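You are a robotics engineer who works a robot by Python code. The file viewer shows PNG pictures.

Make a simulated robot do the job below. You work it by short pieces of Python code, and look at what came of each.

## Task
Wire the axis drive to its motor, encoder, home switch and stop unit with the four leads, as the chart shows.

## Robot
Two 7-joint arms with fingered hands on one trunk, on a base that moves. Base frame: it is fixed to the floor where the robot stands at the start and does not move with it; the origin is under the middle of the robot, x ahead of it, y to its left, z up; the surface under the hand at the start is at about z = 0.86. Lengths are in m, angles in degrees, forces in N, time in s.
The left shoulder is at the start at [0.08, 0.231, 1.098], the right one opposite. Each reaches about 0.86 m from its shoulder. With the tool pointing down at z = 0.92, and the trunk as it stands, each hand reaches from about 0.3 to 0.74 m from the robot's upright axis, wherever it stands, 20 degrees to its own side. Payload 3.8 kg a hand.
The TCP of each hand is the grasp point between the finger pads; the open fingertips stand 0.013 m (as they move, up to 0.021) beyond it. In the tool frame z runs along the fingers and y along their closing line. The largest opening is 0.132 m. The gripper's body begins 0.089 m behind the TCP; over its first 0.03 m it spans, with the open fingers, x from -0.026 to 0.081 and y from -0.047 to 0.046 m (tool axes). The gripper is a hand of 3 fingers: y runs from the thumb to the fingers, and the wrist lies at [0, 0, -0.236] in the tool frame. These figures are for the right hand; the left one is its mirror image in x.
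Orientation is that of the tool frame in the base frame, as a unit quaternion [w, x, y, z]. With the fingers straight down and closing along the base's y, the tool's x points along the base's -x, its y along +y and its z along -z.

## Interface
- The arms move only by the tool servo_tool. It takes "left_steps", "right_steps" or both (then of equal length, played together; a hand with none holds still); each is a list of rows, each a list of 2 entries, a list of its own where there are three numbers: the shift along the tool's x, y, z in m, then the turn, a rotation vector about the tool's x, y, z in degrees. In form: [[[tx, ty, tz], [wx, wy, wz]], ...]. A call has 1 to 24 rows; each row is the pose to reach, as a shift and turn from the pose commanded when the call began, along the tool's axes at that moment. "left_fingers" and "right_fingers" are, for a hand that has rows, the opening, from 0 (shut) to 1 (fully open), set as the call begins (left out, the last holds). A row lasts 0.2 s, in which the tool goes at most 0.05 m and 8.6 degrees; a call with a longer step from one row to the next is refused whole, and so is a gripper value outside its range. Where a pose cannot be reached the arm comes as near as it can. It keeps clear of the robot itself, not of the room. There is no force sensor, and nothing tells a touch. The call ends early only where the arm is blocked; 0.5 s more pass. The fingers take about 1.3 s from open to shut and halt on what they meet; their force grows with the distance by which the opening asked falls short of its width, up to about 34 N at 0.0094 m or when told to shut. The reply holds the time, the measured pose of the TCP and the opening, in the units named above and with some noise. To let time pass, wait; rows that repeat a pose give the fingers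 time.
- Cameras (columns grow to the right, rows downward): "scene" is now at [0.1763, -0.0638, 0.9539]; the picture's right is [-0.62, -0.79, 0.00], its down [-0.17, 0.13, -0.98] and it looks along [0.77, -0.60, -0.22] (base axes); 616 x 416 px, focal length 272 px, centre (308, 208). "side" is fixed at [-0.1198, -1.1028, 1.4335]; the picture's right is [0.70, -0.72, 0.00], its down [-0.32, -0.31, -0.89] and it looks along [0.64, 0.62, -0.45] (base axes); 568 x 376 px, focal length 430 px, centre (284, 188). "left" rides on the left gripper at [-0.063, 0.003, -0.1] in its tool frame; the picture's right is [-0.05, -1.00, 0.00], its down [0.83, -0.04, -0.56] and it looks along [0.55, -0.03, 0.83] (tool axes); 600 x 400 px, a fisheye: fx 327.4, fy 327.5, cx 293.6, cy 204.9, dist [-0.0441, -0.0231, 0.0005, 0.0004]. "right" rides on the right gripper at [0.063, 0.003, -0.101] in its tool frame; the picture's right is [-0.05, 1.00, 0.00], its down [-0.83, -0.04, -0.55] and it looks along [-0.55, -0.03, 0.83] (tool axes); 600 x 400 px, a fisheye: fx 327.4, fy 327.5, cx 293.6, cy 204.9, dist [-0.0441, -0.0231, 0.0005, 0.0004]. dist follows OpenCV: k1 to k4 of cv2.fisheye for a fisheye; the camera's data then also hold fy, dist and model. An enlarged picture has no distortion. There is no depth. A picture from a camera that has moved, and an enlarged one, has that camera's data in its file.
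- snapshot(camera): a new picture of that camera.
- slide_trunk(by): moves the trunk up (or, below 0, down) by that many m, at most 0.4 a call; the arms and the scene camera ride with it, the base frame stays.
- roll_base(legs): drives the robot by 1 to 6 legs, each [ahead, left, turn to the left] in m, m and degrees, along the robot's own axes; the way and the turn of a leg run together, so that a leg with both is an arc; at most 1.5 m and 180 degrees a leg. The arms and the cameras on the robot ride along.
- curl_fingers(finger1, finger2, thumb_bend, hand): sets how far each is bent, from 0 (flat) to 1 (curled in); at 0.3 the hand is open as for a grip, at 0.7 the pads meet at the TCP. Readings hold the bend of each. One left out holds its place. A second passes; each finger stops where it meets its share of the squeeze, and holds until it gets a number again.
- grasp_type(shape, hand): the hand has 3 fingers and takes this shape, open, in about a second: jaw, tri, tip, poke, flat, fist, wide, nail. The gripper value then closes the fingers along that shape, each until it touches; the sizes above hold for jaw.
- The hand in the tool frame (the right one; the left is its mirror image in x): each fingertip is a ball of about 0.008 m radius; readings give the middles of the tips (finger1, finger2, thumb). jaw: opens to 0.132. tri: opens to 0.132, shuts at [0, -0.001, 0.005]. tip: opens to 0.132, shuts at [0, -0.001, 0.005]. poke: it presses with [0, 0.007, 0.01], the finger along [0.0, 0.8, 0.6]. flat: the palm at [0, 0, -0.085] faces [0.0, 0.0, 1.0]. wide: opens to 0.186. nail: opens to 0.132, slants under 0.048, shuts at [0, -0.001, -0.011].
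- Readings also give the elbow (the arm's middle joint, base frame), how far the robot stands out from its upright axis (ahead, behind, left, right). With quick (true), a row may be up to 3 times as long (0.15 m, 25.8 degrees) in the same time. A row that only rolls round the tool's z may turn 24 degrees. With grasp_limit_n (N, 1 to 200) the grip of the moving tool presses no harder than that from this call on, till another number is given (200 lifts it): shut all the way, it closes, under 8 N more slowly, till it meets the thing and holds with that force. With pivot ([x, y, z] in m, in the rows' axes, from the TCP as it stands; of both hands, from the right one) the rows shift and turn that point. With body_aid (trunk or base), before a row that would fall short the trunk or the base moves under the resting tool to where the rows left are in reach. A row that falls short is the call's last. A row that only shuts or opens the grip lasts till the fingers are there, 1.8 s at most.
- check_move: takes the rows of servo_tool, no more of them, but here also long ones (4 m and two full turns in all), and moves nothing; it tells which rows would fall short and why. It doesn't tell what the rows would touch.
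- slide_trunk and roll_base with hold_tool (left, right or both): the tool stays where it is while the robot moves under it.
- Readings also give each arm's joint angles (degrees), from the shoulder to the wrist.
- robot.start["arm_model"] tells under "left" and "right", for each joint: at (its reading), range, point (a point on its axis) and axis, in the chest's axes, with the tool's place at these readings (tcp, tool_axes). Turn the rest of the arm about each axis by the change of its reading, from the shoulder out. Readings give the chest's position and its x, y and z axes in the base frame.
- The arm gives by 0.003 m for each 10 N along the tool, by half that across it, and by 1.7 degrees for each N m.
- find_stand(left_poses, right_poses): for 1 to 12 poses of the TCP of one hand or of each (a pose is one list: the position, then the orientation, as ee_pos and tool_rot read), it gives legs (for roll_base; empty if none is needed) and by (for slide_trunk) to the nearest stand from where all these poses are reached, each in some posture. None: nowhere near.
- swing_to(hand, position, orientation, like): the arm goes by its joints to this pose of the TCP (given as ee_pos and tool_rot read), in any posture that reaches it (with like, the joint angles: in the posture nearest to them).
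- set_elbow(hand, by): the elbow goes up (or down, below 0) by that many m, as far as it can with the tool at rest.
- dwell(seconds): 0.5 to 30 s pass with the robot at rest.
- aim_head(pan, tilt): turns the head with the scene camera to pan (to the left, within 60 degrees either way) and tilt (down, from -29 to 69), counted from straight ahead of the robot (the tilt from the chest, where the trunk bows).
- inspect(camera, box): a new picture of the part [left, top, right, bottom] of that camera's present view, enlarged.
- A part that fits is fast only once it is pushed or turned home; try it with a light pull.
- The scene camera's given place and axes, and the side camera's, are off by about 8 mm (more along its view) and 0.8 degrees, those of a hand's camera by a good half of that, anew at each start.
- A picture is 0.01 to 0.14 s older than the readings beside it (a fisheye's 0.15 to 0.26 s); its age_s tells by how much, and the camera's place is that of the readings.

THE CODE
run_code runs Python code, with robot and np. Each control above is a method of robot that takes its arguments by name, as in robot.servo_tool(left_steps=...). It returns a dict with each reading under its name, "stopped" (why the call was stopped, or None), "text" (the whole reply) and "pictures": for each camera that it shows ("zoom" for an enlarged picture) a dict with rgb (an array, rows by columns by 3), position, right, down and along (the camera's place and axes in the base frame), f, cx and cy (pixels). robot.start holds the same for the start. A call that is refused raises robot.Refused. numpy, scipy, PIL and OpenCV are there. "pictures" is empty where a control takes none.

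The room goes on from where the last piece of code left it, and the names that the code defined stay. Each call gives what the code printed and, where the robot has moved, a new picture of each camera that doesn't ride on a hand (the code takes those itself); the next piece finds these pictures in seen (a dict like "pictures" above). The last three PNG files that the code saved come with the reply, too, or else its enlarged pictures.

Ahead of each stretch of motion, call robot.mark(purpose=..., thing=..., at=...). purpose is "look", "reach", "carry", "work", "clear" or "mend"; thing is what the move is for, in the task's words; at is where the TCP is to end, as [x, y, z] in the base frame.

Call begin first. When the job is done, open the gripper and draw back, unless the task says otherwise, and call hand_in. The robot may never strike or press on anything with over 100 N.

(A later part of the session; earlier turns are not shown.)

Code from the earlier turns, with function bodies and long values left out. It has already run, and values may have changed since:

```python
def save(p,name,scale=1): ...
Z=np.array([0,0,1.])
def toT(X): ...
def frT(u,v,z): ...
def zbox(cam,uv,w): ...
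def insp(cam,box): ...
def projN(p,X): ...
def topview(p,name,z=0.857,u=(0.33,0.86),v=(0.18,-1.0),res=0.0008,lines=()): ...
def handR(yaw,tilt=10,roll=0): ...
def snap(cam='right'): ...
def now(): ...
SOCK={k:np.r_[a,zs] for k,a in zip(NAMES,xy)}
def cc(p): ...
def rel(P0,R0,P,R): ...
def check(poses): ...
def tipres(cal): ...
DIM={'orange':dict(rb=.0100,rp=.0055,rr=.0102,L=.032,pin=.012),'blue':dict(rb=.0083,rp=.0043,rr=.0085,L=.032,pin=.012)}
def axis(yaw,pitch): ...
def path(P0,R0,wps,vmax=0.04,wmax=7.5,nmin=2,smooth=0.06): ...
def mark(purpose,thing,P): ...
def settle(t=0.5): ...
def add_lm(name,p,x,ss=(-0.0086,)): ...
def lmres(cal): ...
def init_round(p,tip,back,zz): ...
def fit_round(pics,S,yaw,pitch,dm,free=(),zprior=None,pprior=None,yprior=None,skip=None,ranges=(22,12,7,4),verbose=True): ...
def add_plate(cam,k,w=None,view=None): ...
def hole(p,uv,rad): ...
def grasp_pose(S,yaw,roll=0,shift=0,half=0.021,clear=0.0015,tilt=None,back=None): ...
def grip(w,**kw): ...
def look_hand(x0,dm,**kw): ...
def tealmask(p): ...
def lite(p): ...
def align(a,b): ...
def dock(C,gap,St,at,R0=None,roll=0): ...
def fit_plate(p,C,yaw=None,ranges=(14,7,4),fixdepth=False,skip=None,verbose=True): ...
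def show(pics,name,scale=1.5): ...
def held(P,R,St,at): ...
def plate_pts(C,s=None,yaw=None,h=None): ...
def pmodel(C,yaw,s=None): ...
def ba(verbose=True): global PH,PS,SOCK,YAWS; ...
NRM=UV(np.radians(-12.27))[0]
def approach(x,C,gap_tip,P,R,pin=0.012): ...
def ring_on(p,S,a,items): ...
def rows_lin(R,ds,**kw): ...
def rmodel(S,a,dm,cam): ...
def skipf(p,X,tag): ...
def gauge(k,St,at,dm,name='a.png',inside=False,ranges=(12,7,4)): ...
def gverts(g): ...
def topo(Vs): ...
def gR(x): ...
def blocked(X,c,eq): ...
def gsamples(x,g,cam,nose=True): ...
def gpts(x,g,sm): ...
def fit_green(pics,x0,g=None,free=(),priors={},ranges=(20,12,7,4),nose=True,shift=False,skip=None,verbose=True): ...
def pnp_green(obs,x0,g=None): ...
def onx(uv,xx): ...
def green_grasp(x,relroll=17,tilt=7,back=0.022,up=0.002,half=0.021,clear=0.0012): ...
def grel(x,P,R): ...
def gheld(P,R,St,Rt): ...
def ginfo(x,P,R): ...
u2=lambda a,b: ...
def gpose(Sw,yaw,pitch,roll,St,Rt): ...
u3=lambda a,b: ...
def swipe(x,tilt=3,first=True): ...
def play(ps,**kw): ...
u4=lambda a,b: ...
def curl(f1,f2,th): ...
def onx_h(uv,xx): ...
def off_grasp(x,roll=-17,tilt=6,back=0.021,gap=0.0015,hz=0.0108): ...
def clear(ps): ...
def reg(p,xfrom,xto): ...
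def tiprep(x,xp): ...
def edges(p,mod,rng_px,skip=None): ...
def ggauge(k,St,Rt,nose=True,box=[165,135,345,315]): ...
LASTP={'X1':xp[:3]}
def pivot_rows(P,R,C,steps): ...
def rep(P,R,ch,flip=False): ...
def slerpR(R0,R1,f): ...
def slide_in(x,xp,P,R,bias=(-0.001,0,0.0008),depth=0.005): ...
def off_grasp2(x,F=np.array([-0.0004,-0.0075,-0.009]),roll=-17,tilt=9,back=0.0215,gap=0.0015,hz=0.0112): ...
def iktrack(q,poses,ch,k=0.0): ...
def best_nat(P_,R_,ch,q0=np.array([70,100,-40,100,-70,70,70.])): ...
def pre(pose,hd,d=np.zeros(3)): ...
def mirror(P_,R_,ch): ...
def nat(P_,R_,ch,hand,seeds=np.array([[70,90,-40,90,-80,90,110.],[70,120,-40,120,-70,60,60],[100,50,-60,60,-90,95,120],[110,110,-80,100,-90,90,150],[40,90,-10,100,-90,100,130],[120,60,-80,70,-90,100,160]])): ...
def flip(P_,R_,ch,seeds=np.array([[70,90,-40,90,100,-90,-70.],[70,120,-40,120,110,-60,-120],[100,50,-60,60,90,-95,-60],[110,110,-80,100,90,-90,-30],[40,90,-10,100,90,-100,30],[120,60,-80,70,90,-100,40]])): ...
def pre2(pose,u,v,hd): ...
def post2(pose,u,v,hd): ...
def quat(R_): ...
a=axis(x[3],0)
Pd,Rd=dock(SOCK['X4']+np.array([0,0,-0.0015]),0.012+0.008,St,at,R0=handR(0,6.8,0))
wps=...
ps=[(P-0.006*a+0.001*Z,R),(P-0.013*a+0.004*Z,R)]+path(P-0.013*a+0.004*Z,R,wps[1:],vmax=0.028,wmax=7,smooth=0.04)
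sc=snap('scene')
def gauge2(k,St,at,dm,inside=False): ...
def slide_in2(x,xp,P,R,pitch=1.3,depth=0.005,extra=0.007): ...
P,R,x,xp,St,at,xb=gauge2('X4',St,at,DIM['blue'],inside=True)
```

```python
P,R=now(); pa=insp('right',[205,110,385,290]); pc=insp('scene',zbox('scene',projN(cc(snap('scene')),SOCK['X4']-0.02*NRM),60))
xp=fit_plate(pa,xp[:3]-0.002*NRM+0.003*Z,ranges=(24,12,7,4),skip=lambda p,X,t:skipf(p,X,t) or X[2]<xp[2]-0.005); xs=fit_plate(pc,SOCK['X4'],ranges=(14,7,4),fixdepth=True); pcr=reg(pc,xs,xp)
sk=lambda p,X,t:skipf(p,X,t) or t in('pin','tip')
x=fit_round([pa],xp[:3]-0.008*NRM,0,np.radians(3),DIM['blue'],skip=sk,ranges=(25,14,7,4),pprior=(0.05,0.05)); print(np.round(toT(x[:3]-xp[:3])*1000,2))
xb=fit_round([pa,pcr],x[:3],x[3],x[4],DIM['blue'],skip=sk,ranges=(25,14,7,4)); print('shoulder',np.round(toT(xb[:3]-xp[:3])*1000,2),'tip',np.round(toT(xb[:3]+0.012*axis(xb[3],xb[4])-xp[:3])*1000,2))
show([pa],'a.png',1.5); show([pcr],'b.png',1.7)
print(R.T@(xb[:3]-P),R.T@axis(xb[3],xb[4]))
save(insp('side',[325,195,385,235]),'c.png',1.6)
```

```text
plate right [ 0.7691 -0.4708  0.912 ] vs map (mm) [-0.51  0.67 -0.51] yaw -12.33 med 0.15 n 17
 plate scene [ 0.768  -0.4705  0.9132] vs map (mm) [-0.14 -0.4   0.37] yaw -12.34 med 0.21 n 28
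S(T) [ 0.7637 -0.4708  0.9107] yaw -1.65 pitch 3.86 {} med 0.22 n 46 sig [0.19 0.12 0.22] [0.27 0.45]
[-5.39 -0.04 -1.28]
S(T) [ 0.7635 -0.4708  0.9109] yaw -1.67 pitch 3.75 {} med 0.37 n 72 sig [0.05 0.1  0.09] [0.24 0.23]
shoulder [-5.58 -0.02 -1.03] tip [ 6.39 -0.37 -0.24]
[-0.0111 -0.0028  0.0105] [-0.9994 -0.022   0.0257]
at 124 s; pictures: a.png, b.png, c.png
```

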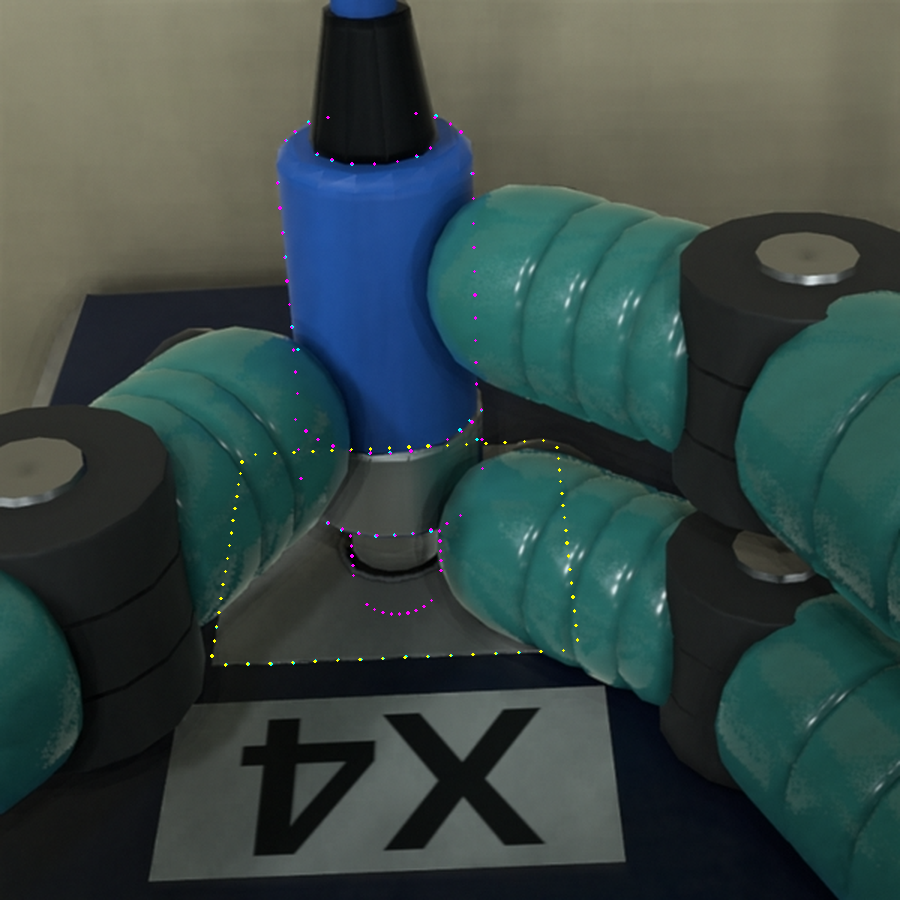

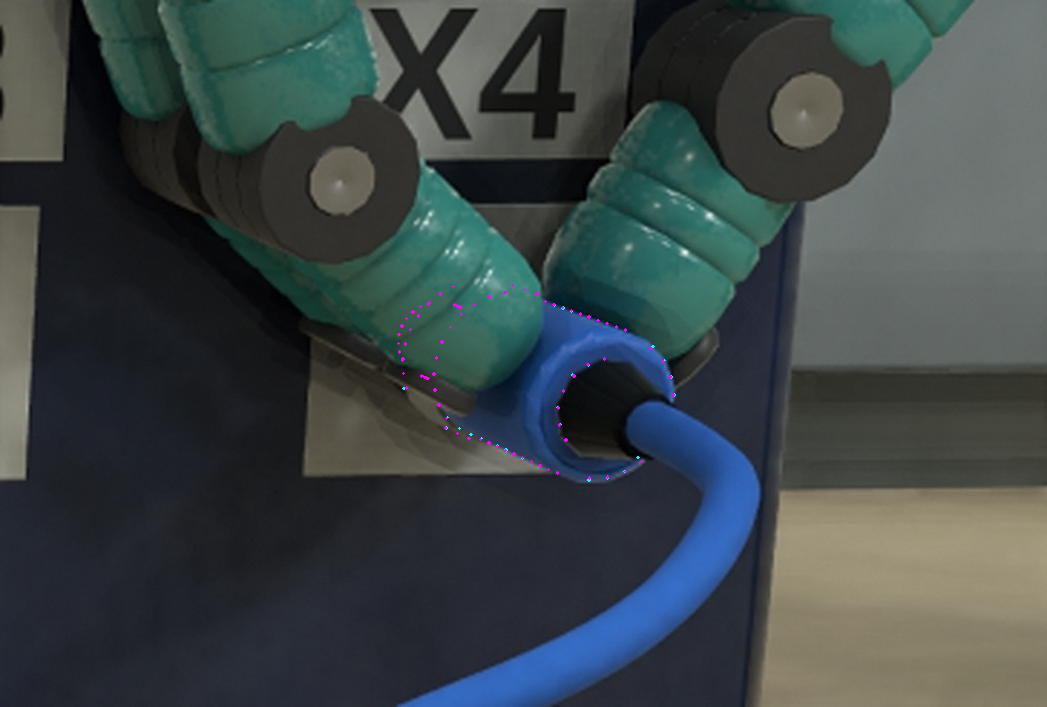

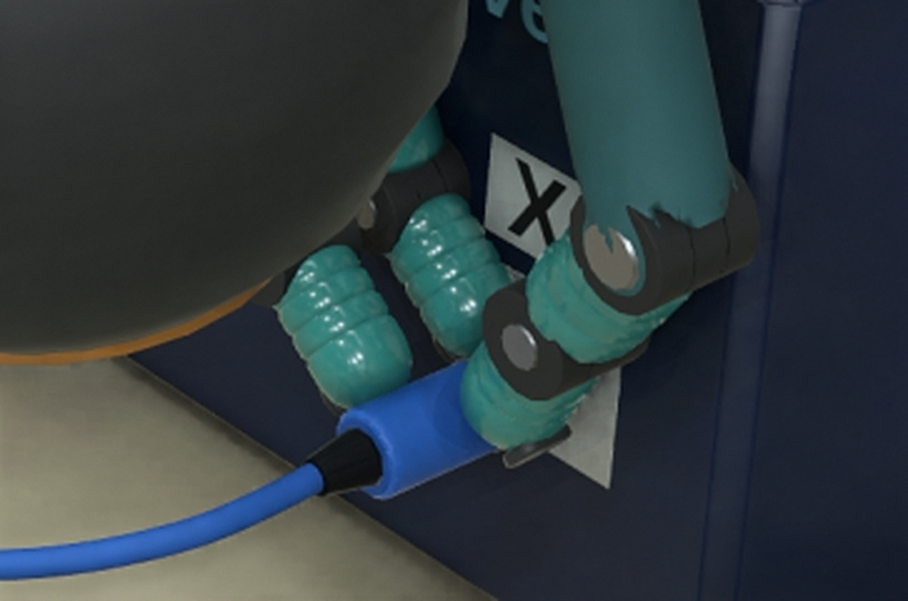

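```python
def look4(k,S0,yaw,pitch,dm,box=[205,110,385,290],pin=False):
    P,R=now(); pa=insp('right',box); pc=insp('scene',zbox('scene',projN(cc(snap('scene')),SOCK[k]-0.02*NRM),60))
    C=LASTP.get(k,SOCK[k]); skp=lambda p,X,t:skipf(p,X,t) or X[2]<C[2]-0.008
    xp=fit_plate(pa,C,ranges=(24,),fixdepth=True,skip=skp,verbose=False); xp=fit_plate(pa,xp[:3],ranges=(12,7,4),skip=skp); LASTP[k]=xp[:3]
    xs=fit_plate(pc,SOCK[k],ranges=(14,7,4),fixdepth=True,verbose=False); pcr=reg(pc,xs,xp)
    sk=lambda p,X,t:skipf(p,X,t) or (not pin and t in('pin','tip'))
    x=fit_round([pa],S0,yaw,pitch,dm,skip=sk,ranges=(30,18,10,6,4),pprior=(pitch,0.06)); print(' hand camera: shoulder',np.round(toT(x[:3]-xp[:3])*1000,2))
    xb=fit_round([pa,pcr],x[:3],x[3],x[4],dm,skip=sk,ranges=(18,10,6,4)); print(' both: shoulder',np.round(toT(xb[:3]-xp[:3])*1000,2),'tip',np.round(toT(xb[:3]+0.012*axis(xb[3],xb[4])-xp[:3])*1000,2))
    show([pa],'a.png',1.5); show([pcr],'b.png',1.7); St,at=R.T@(xb[:3]-P),R.T@axis(xb[3],xb[4]); print(' in tool',St,at,'axis z at x=0: %.4f'%(St[2]-St[0]*at[2]/at[0]))
    return P,R,xb,xp,St,at
LASTP['X4']=xp[:3]
mark('mend','blue plug at X4',P-0.004*NRM)
rows_lin(R,[-0.003*NRM,-0.006*NRM,-0.006*NRM])
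P,R,xb,xp,St,at=look4('X4',xb[:3]-0.001*NRM,xb[3],xb[4],DIM['blue'])
```

```text
t 124.5 tcp(T) [ 0.7496 -0.4688  0.9203] yaw/tilt/roll [-0.5   5.61  0.06] w 0.0091 q [113.2, 82.4, -79.3, 87.6, 97.9, -86.5, -44.0] elbow [ 0.4965 -0.6585  1.1505]
  asked (mm,T) [-6. -0. -0.] went [-1.89 -0.83 -0.01] tips [[0.0122, 0.0108, 0.0052], [-0.0122, 0.0082, 0.0043], [-0.0006, -0.0142, 0.0027]]
 plate right [ 0.7684 -0.4719  0.9114] vs map (mm) [-0.01 -0.05 -0.  ] yaw -12.36 med 0.27 n 18
S(T) [ 0.7625 -0.4718  0.9107] yaw -1.81 pitch 4.46 {} med 0.22 n 46 sig [0.19 0.12 0.22] [0.28 0.45]
 hand camera: shoulder [-5.9   0.14 -0.79]
S(T) [ 0.7627 -0.4718  0.9105] yaw -1.71 pitch 4.55 {} med 0.27 n 71 sig [0.05 0.09 0.09] [0.22 0.23]
 both: shoulder [-5.77  0.15 -0.97] tip [ 6.19 -0.2  -0.01]
 in tool [-0.012  -0.0029  0.0111] [-0.9996 -0.021   0.0185] axis z at x=0: 0.0109
at 125 s; pictures: scene, side, a.png, b.png
```

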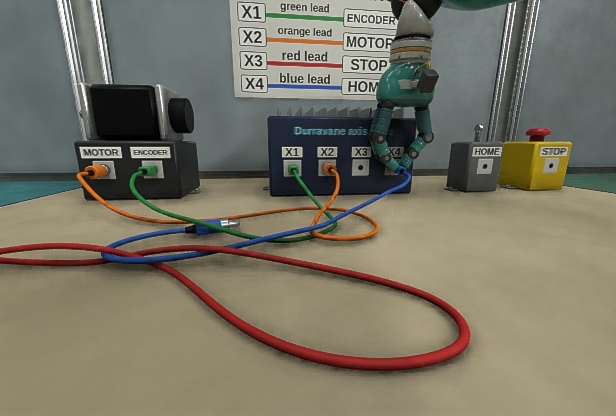

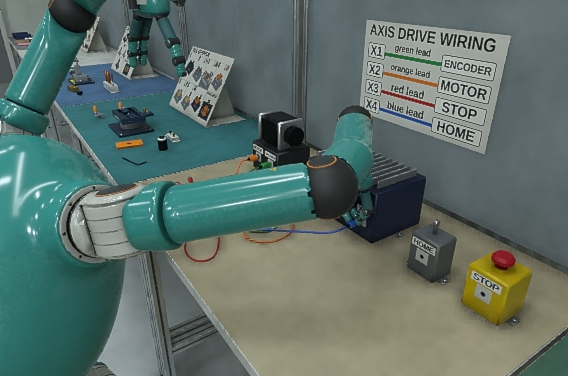

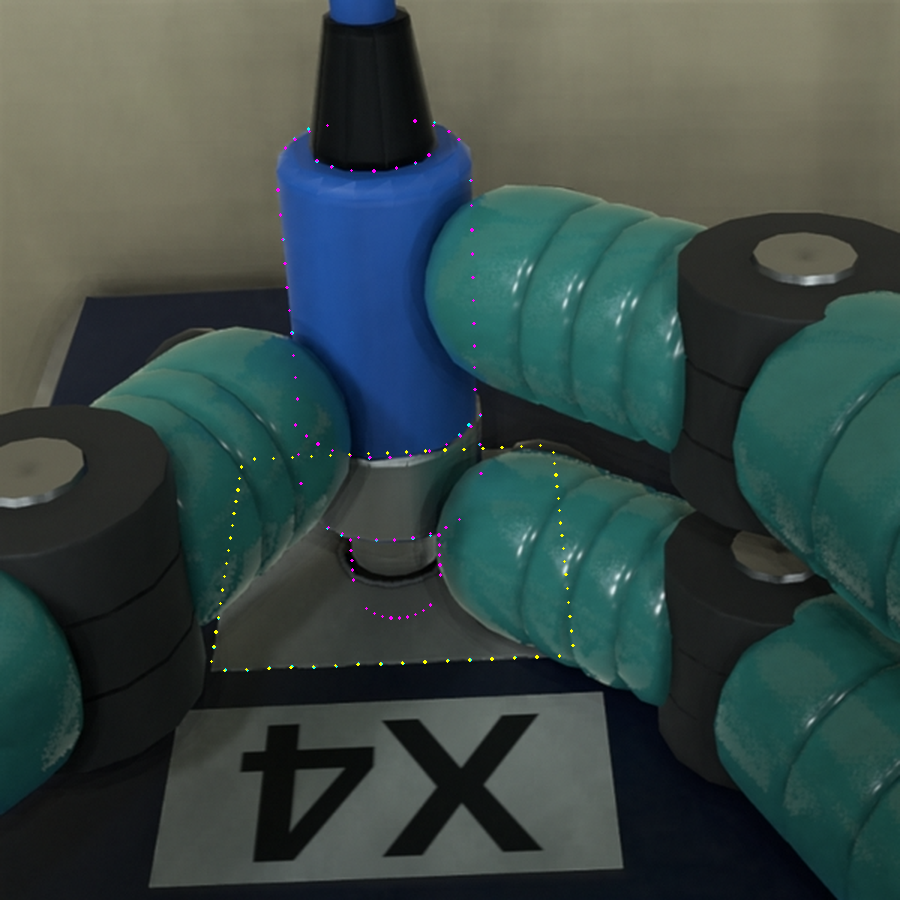

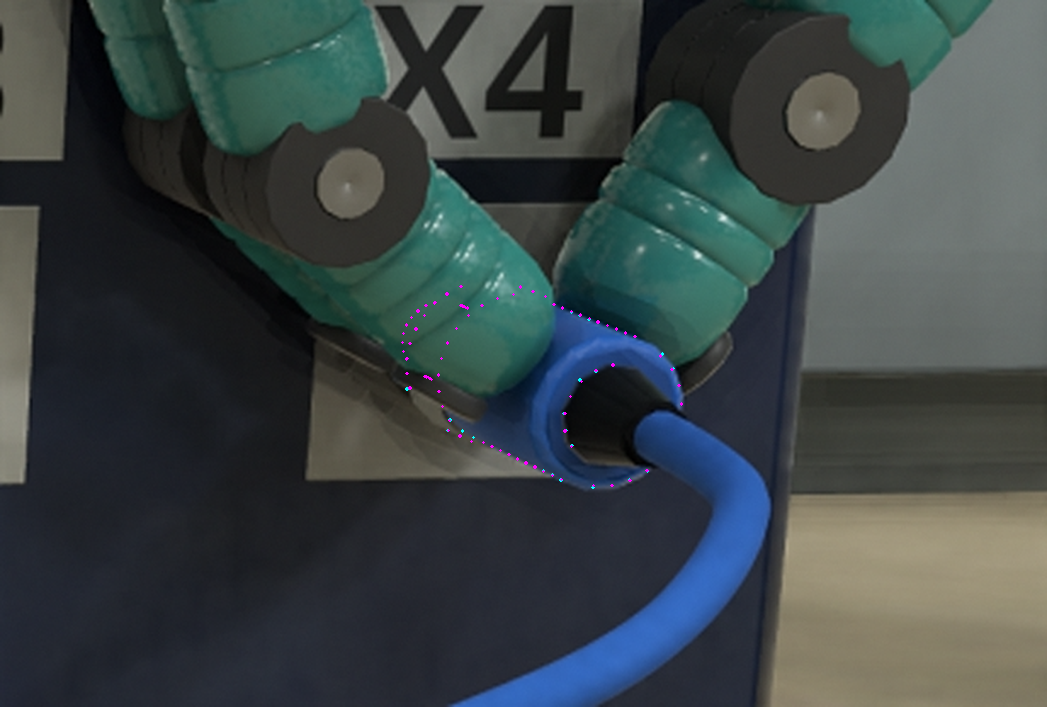

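```python
rows_lin(R,[-0.002*NRM,-0.004*NRM,-0.004*NRM])
P,R,xb,xp,St,at=look4('X4',xb[:3]-0.001*NRM,xb[3],xb[4],DIM['blue'])
```

```text
t 125.3 tcp(T) [ 0.7456 -0.4694  0.9199] yaw/tilt/roll [-0.61  5.87  0.07] w 0.0085 q [113.1, 83.0, -79.1, 88.7, 97.8, -86.3, -43.4] elbow [ 0.496  -0.6614  1.1478]
  asked (mm,T) [-4. -0. -0.] went [-3.98 -0.58 -0.47] tips [[0.0112, 0.0083, 0.0049], [-0.0122, 0.0082, 0.0043], [0.0, -0.013, 0.0031]]
 plate right [ 0.7674 -0.4722  0.9105] vs map (mm) [0.   0.03 0.  ] yaw -12.29 med 0.12 n 21
S(T) [ 0.7604 -0.4719  0.9102] yaw -1.37 pitch 5.59 {} med 0.16 n 43 sig [0.22 0.12 0.23] [0.29 0.5 ]
 hand camera: shoulder [-6.96  0.32 -0.31]
S(T) [ 0.7612 -0.4719  0.9094] yaw -1.17 pitch 6.67 {} med 0.48 n 72 sig [0.06 0.11 0.13] [0.25 0.3 ]
 both: shoulder [-6.15  0.28 -1.08] tip [5.76 0.04 0.31]
 in tool [-0.0145 -0.0024  0.012 ] [-0.9999 -0.0096 -0.0138] axis z at x=0: 0.0122
at 125 s; pictures: scene, side, a.png, b.png
```

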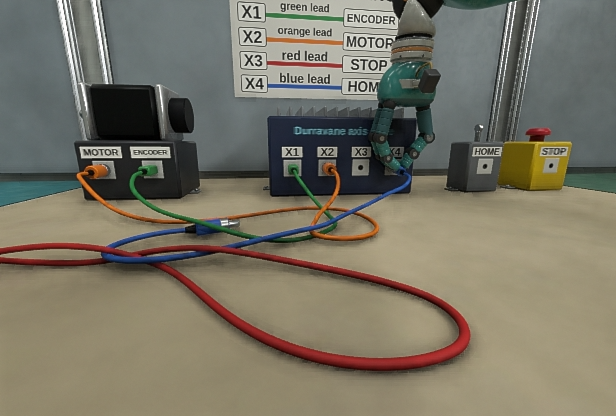

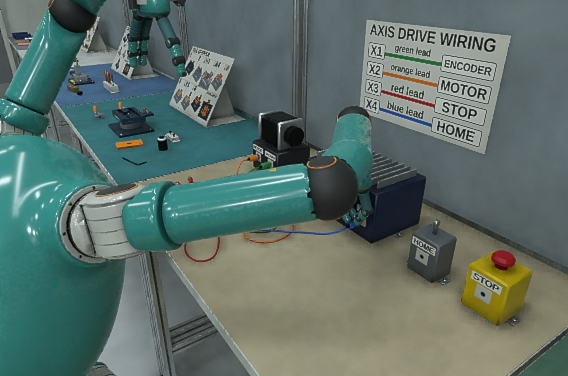

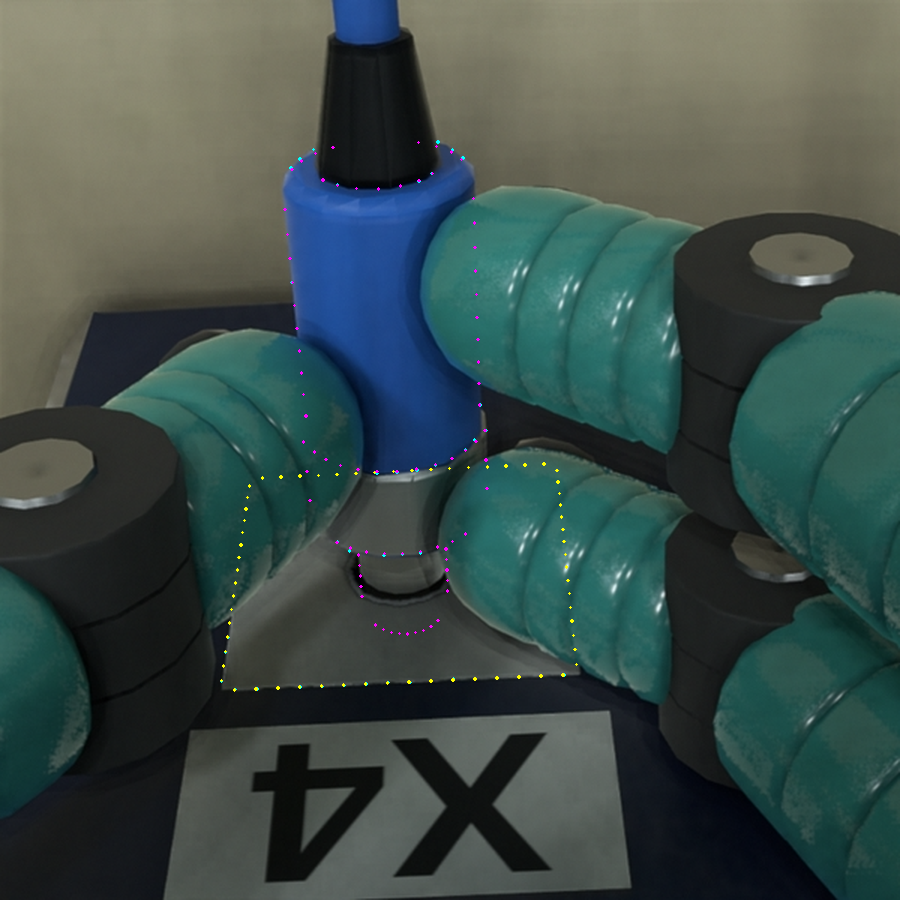

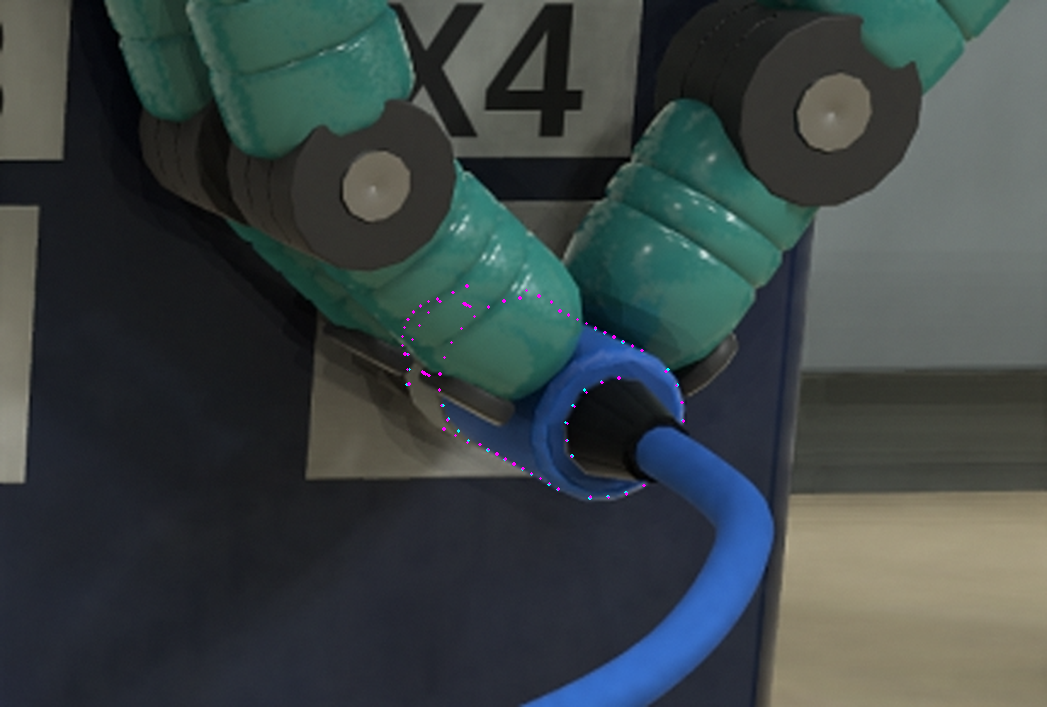

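```python
P,R=grip(0.175)
P,R,xb,xp,St,at=look4('X4',xb[:3],xb[3],xb[4],DIM['blue'])
```

```text
t 126.5 tcp(T) [ 0.7459 -0.4668  0.9188] yaw/tilt/roll [-0.53  5.54  0.16] w 0.0226 q [113.0, 83.0, -79.2, 88.9, 98.0, -86.4, -43.4] elbow [ 0.496  -0.6614  1.1478]
  tips [[0.0121, 0.019, 0.0047], [-0.0124, 0.0189, 0.0052], [0.0007, -0.021, 0.0045]] [0.63, 0.63, 0.63]
 plate right [ 0.7703 -0.4698  0.9112] vs map (mm) [ 0.82 -0.02 -0.76] yaw -12.29 med 0.07 n 36
S(T) [ 0.7636 -0.4694  0.9104] yaw -1.82 pitch 5.73 {} med 0.20 n 67 sig [0.18 0.08 0.21] [0.17 0.46]
 hand camera: shoulder [-6.66  0.36 -0.74]
S(T) [ 0.7638 -0.4695  0.91  ] yaw -1.89 pitch 5.55 {} med 0.28 n 104 sig [0.05 0.05 0.08] [0.15 0.21]
 both: shoulder [-6.44  0.31 -1.15] tip [ 5.5  -0.08  0.01]
 in tool [-0.017  -0.0025  0.0105] [-0.9997 -0.0233 -0.0002] axis z at x=0: 0.0105
at 127 s; pictures: scene, side, a.png, b.png
```

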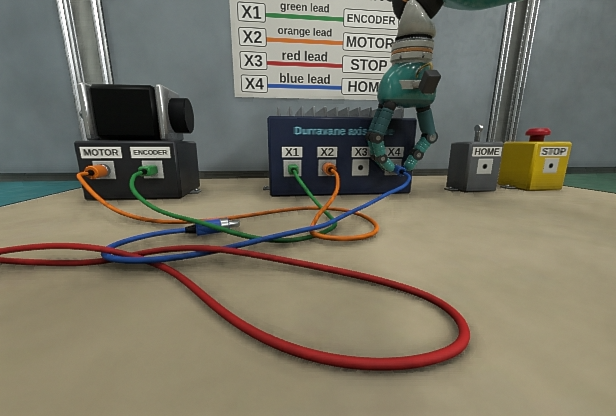

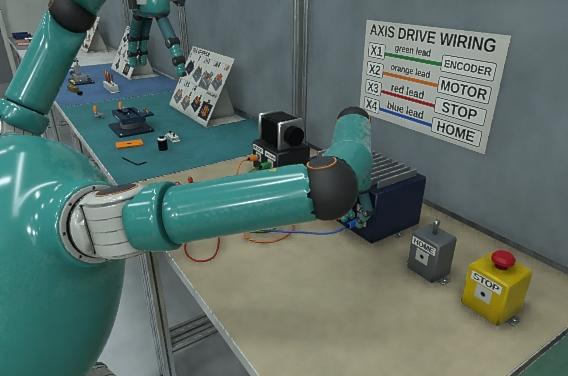

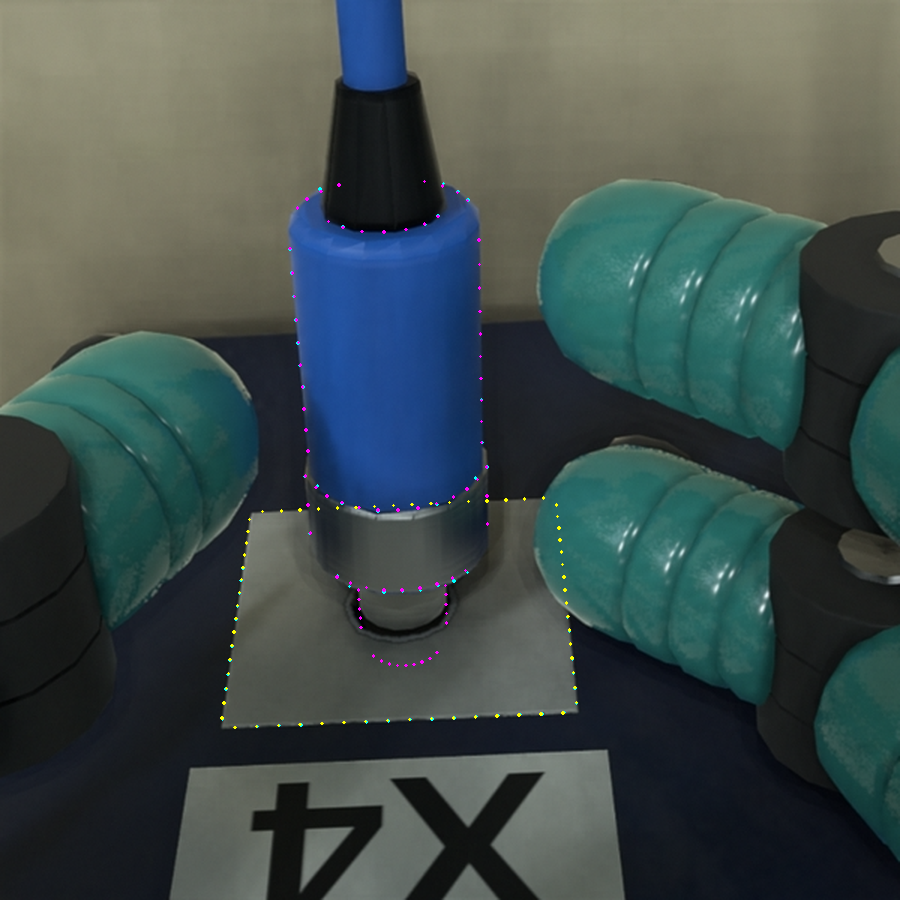

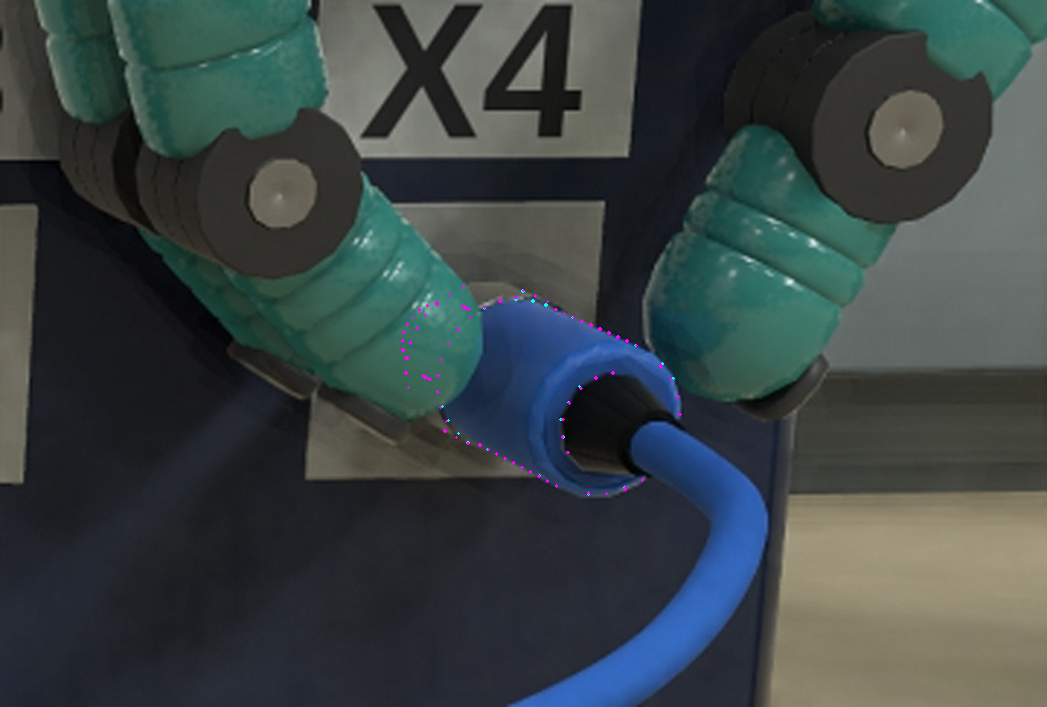

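```python
def regrip_pose(x,back=0.0217,zt=0.0036,relp=4.0,y=-0.0012):
    R_=handR(np.degrees(x[3]),np.degrees(x[4])+relp,0); St_=np.array([-back,y,zt+back*np.tan(np.radians(relp))]); return x[:3]-R_@St_,R_
Pg,Rg=regrip_pose(xb); print(toT(Pg-P)*1000)
mark('mend','blue plug at X4: deeper grip',Pg)
play([(P+(Pg-P)*0.55,slerpR(R,Rg,0.55)),(Pg,Rg)])
P,R=grip(0)
P,R,xb,xp,St,at=look4('X4',xb[:3],xb[3],xb[4],DIM['blue'])
```

```text
[-4.2722 -0.7352 -7.3791]
t 127.4 tcp(T) [ 0.7409 -0.4694  0.9124] yaw/tilt/roll [-1.84  9.65  0.19] w 0.0223 q [111.9, 85.6, -79.2, 95.0, 94.5, -82.4, -38.5] elbow [ 0.4851 -0.6725  1.1472]
  off [-0.74 -1.86  0.92]
t 128.5 tcp(T) [ 0.7405 -0.4689  0.9127] yaw/tilt/roll [-1.77  9.53  0.13] w 0.0098 q [111.9, 85.7, -79.2, 95.0, 94.6, -82.5, -38.7] elbow [ 0.4851 -0.6725  1.1472]
  tips [[0.012, 0.0134, 0.0044], [-0.0127, 0.0131, 0.0059], [-0.0001, -0.0119, 0.0037]] [0.67, 0.67, 0.67]
 plate right [ 0.7688 -0.4714  0.9114] vs map (mm) [-0.87  0.1   0.63] yaw -12.32 med 0.07 n 38
S(T) [ 0.7621 -0.4709  0.9108] yaw -2.85 pitch 5.05 {} med 0.39 n 51 sig [0.35 0.14 0.27] [0.23 0.45]
 hand camera: shoulder [-6.64  0.52 -0.68]
S(T) [ 0.7622 -0.4709  0.9106] yaw -2.82 pitch 4.84 {} med 0.51 n 62 sig [0.08 0.1  0.09] [0.24 0.26]
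 both: shoulder [-6.59  0.53 -0.81] tip [ 5.35 -0.06  0.21]
 in tool [-0.0211 -0.0013  0.0056] [-0.9965 -0.0181  0.0816] axis z at x=0: 0.0039
at 128 s; pictures: scene, side, a.png, b.png
```

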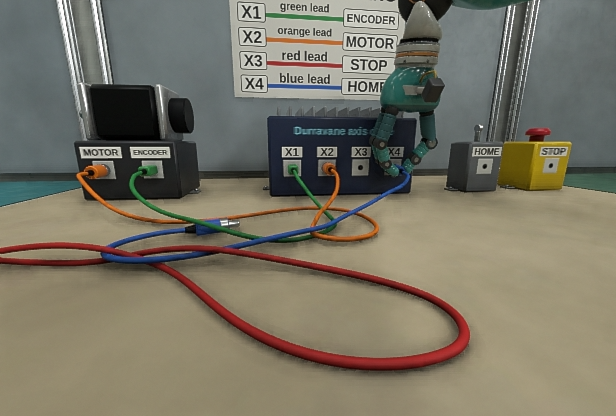

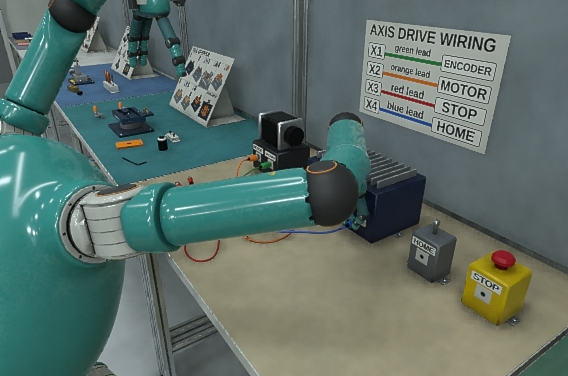

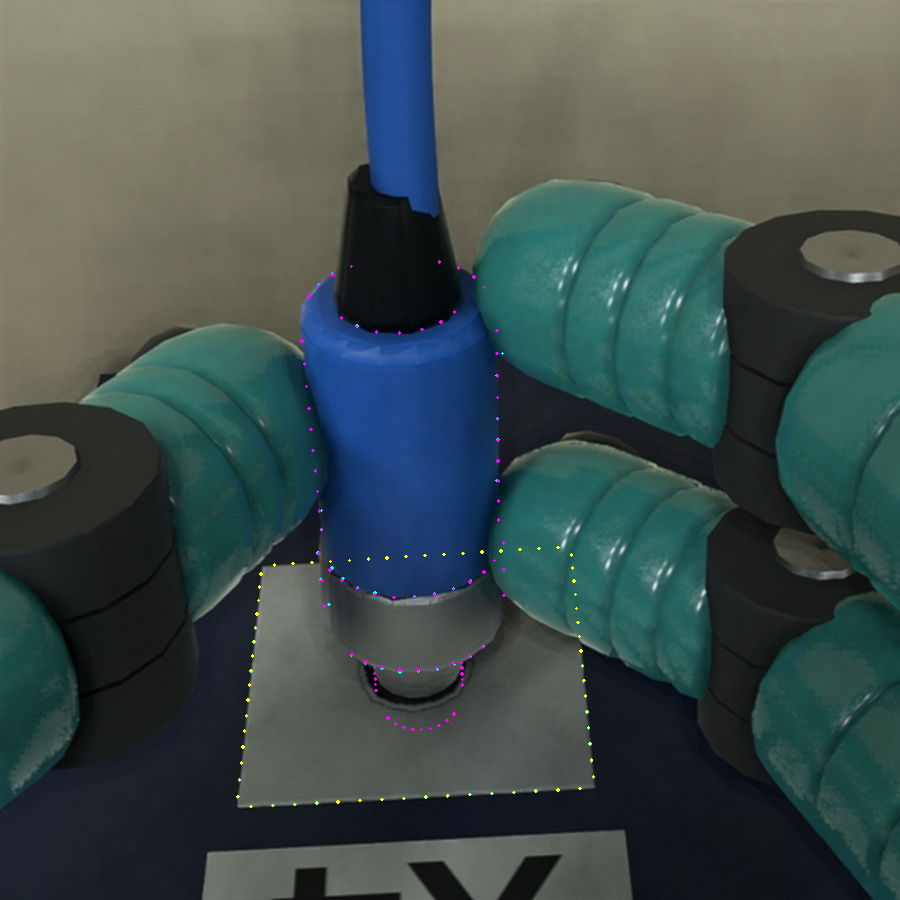

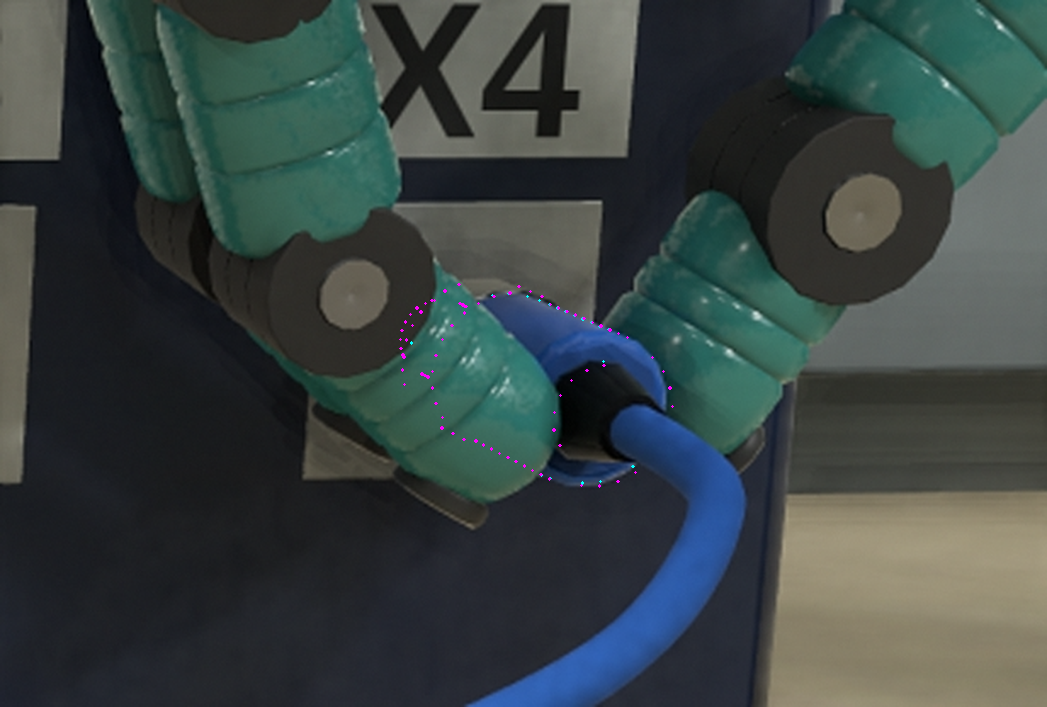

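```python
P,R=settle()
P,R,xb,xp,St,at=look4('X4',xb[:3],xb[3]-0.03,xb[4]-0.02,DIM['blue'])
```

```text
t 129.0 tcp(T) [ 0.7405 -0.4689  0.9128] yaw/tilt/roll [-1.78  9.52  0.16] w 0.0095 q [111.9, 85.7, -79.1, 95.0, 94.6, -82.5, -38.7] elbow [ 0.4851 -0.6725  1.1472]
  tips [[0.012, 0.0134, 0.0044], [-0.0127, 0.0131, 0.0059], [-0.0001, -0.0119, 0.0037]] [0.67, 0.67, 0.67]
 plate right [ 0.769  -0.4709  0.9118] vs map (mm) [-0.09  0.01  0.07] yaw -12.30 med 0.08 n 38
S(T) [ 0.7621 -0.4701  0.9114] yaw -4.31 pitch 4.07 {} med 0.39 n 46 sig [0.31 0.14 0.28] [0.25 0.46]
 hand camera: shoulder [-6.94  0.85 -0.4 ]
S(T) [ 0.7623 -0.47    0.9111] yaw -4.20 pitch 4.00 {} med 0.47 n 62 sig [0.07 0.13 0.09] [0.3  0.22]
 both: shoulder [-6.65  0.88 -0.76] tip [5.29 0.   0.07]
 in tool [-0.0213 -0.0005  0.0053] [-0.9945 -0.042   0.096 ] axis z at x=0: 0.0033
at 129 s; pictures: scene, side, a.png, b.png
```

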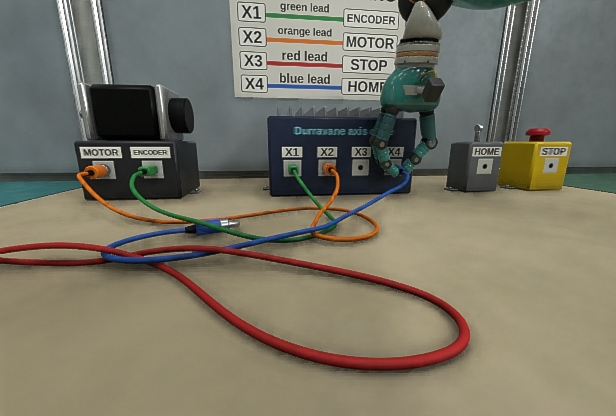

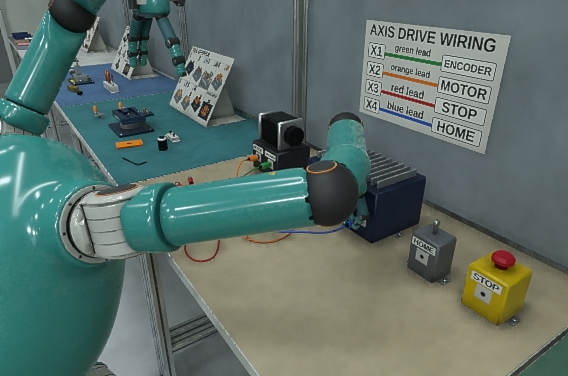

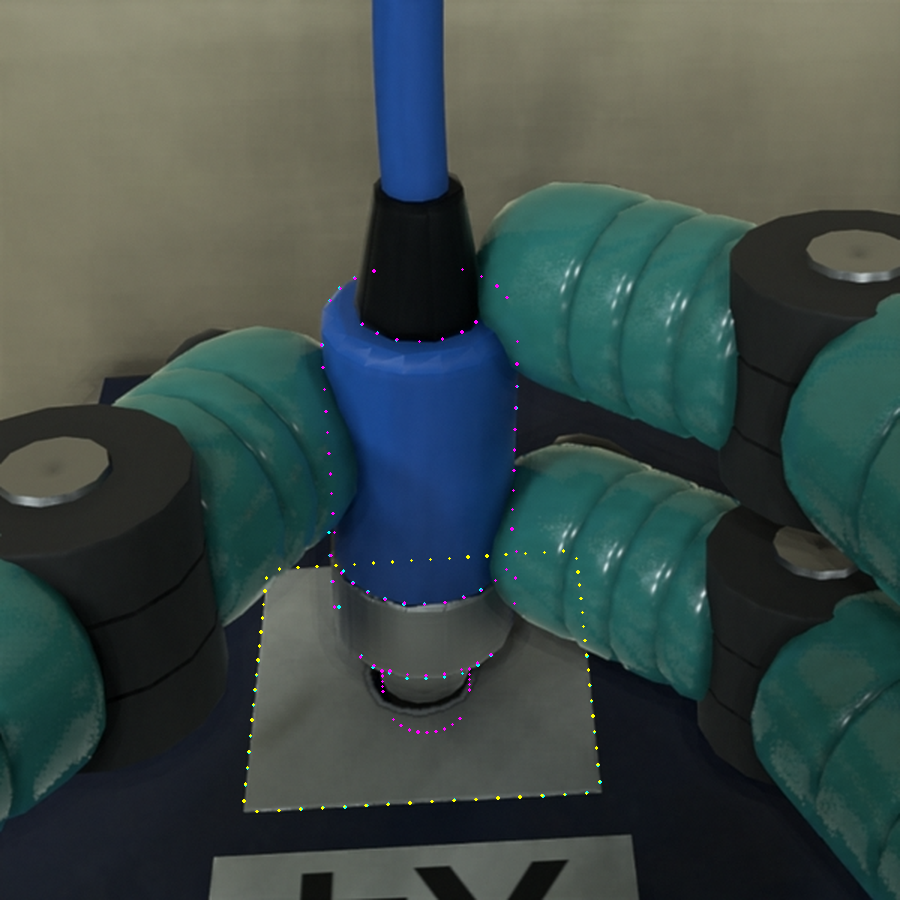

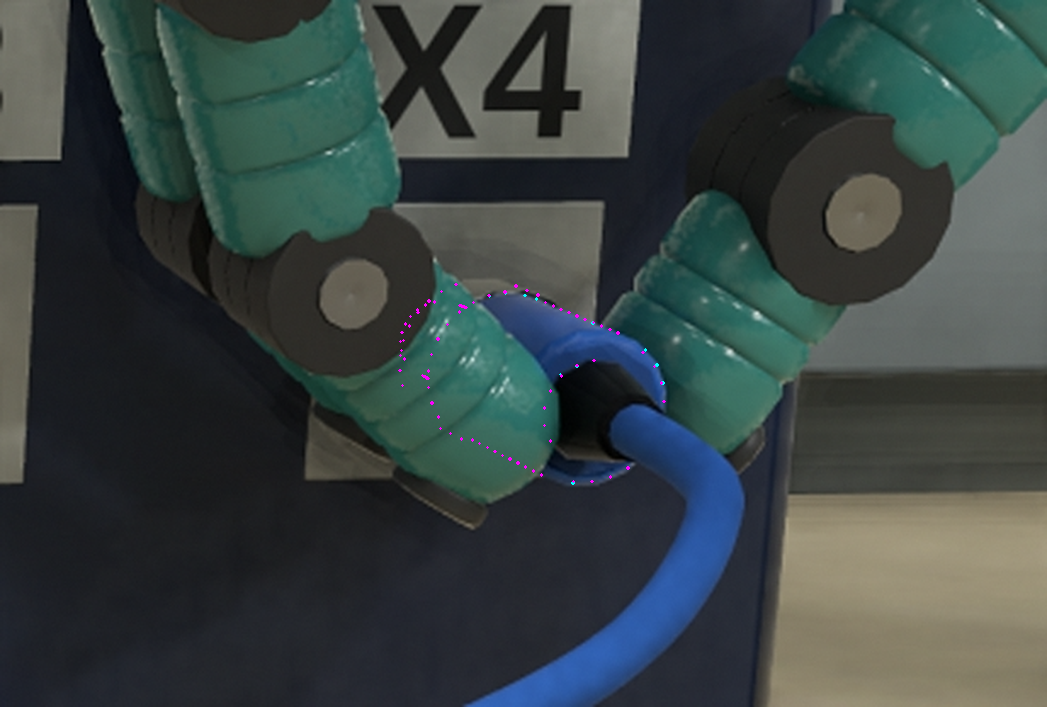

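```python
g0=(xp[:3]-xb[:3])@NRM
ps=[dock(xp[:3],g,St,at,R0=R) for g in (g0-0.0005,g0-0.003,g0-0.007,-0.004,-0.007,-0.007)]
ps=[((P+ps[0][0])/2,slerpR(R,ps[0][1],0.5))]+ps
mark('work','blue plug into X4',dock(xp[:3],0,St,at,R0=R)[0])
P,R=play(ps)
P,R,xb,xp,St,at=look4('X4',xp[:3]-0.001*NRM,0,0,DIM['blue'])
```

```text
t 130.5 tcp(T) [ 0.7486 -0.4711  0.9144] yaw/tilt/roll [2.67 4.91 0.12] w 0.0099 q [111.9, 82.3, -78.6, 86.8, 98.1, -86.5, -48.2] elbow [ 0.4954 -0.6587  1.1448]
  off [-5.69  0.29 -0.63]
 plate right [ 0.7697 -0.4708  0.9112] vs map (mm) [ 0.64 -0.01 -0.58] yaw -12.28 med 0.11 n 29
S(T) [ 0.7693 -0.4707  0.9116] yaw -0.59 pitch -0.07 {} med 0.15 n 45 sig [0.28 0.1  0.25] [0.2  0.39]
 hand camera: shoulder [-0.46  0.1   0.37]
S(T) [ 0.7695 -0.4707  0.9114] yaw -0.55 pitch 0.18 {} med 0.29 n 57 sig [0.06 0.08 0.08] [0.2  0.19]
 both: shoulder [-0.19  0.1   0.14] tip [11.81 -0.01  0.18]
 in tool [-0.0206 -0.0006  0.0048] [-0.995  -0.0562  0.0822] axis z at x=0: 0.0031
at 131 s; pictures: scene, side, a.png, b.png
```

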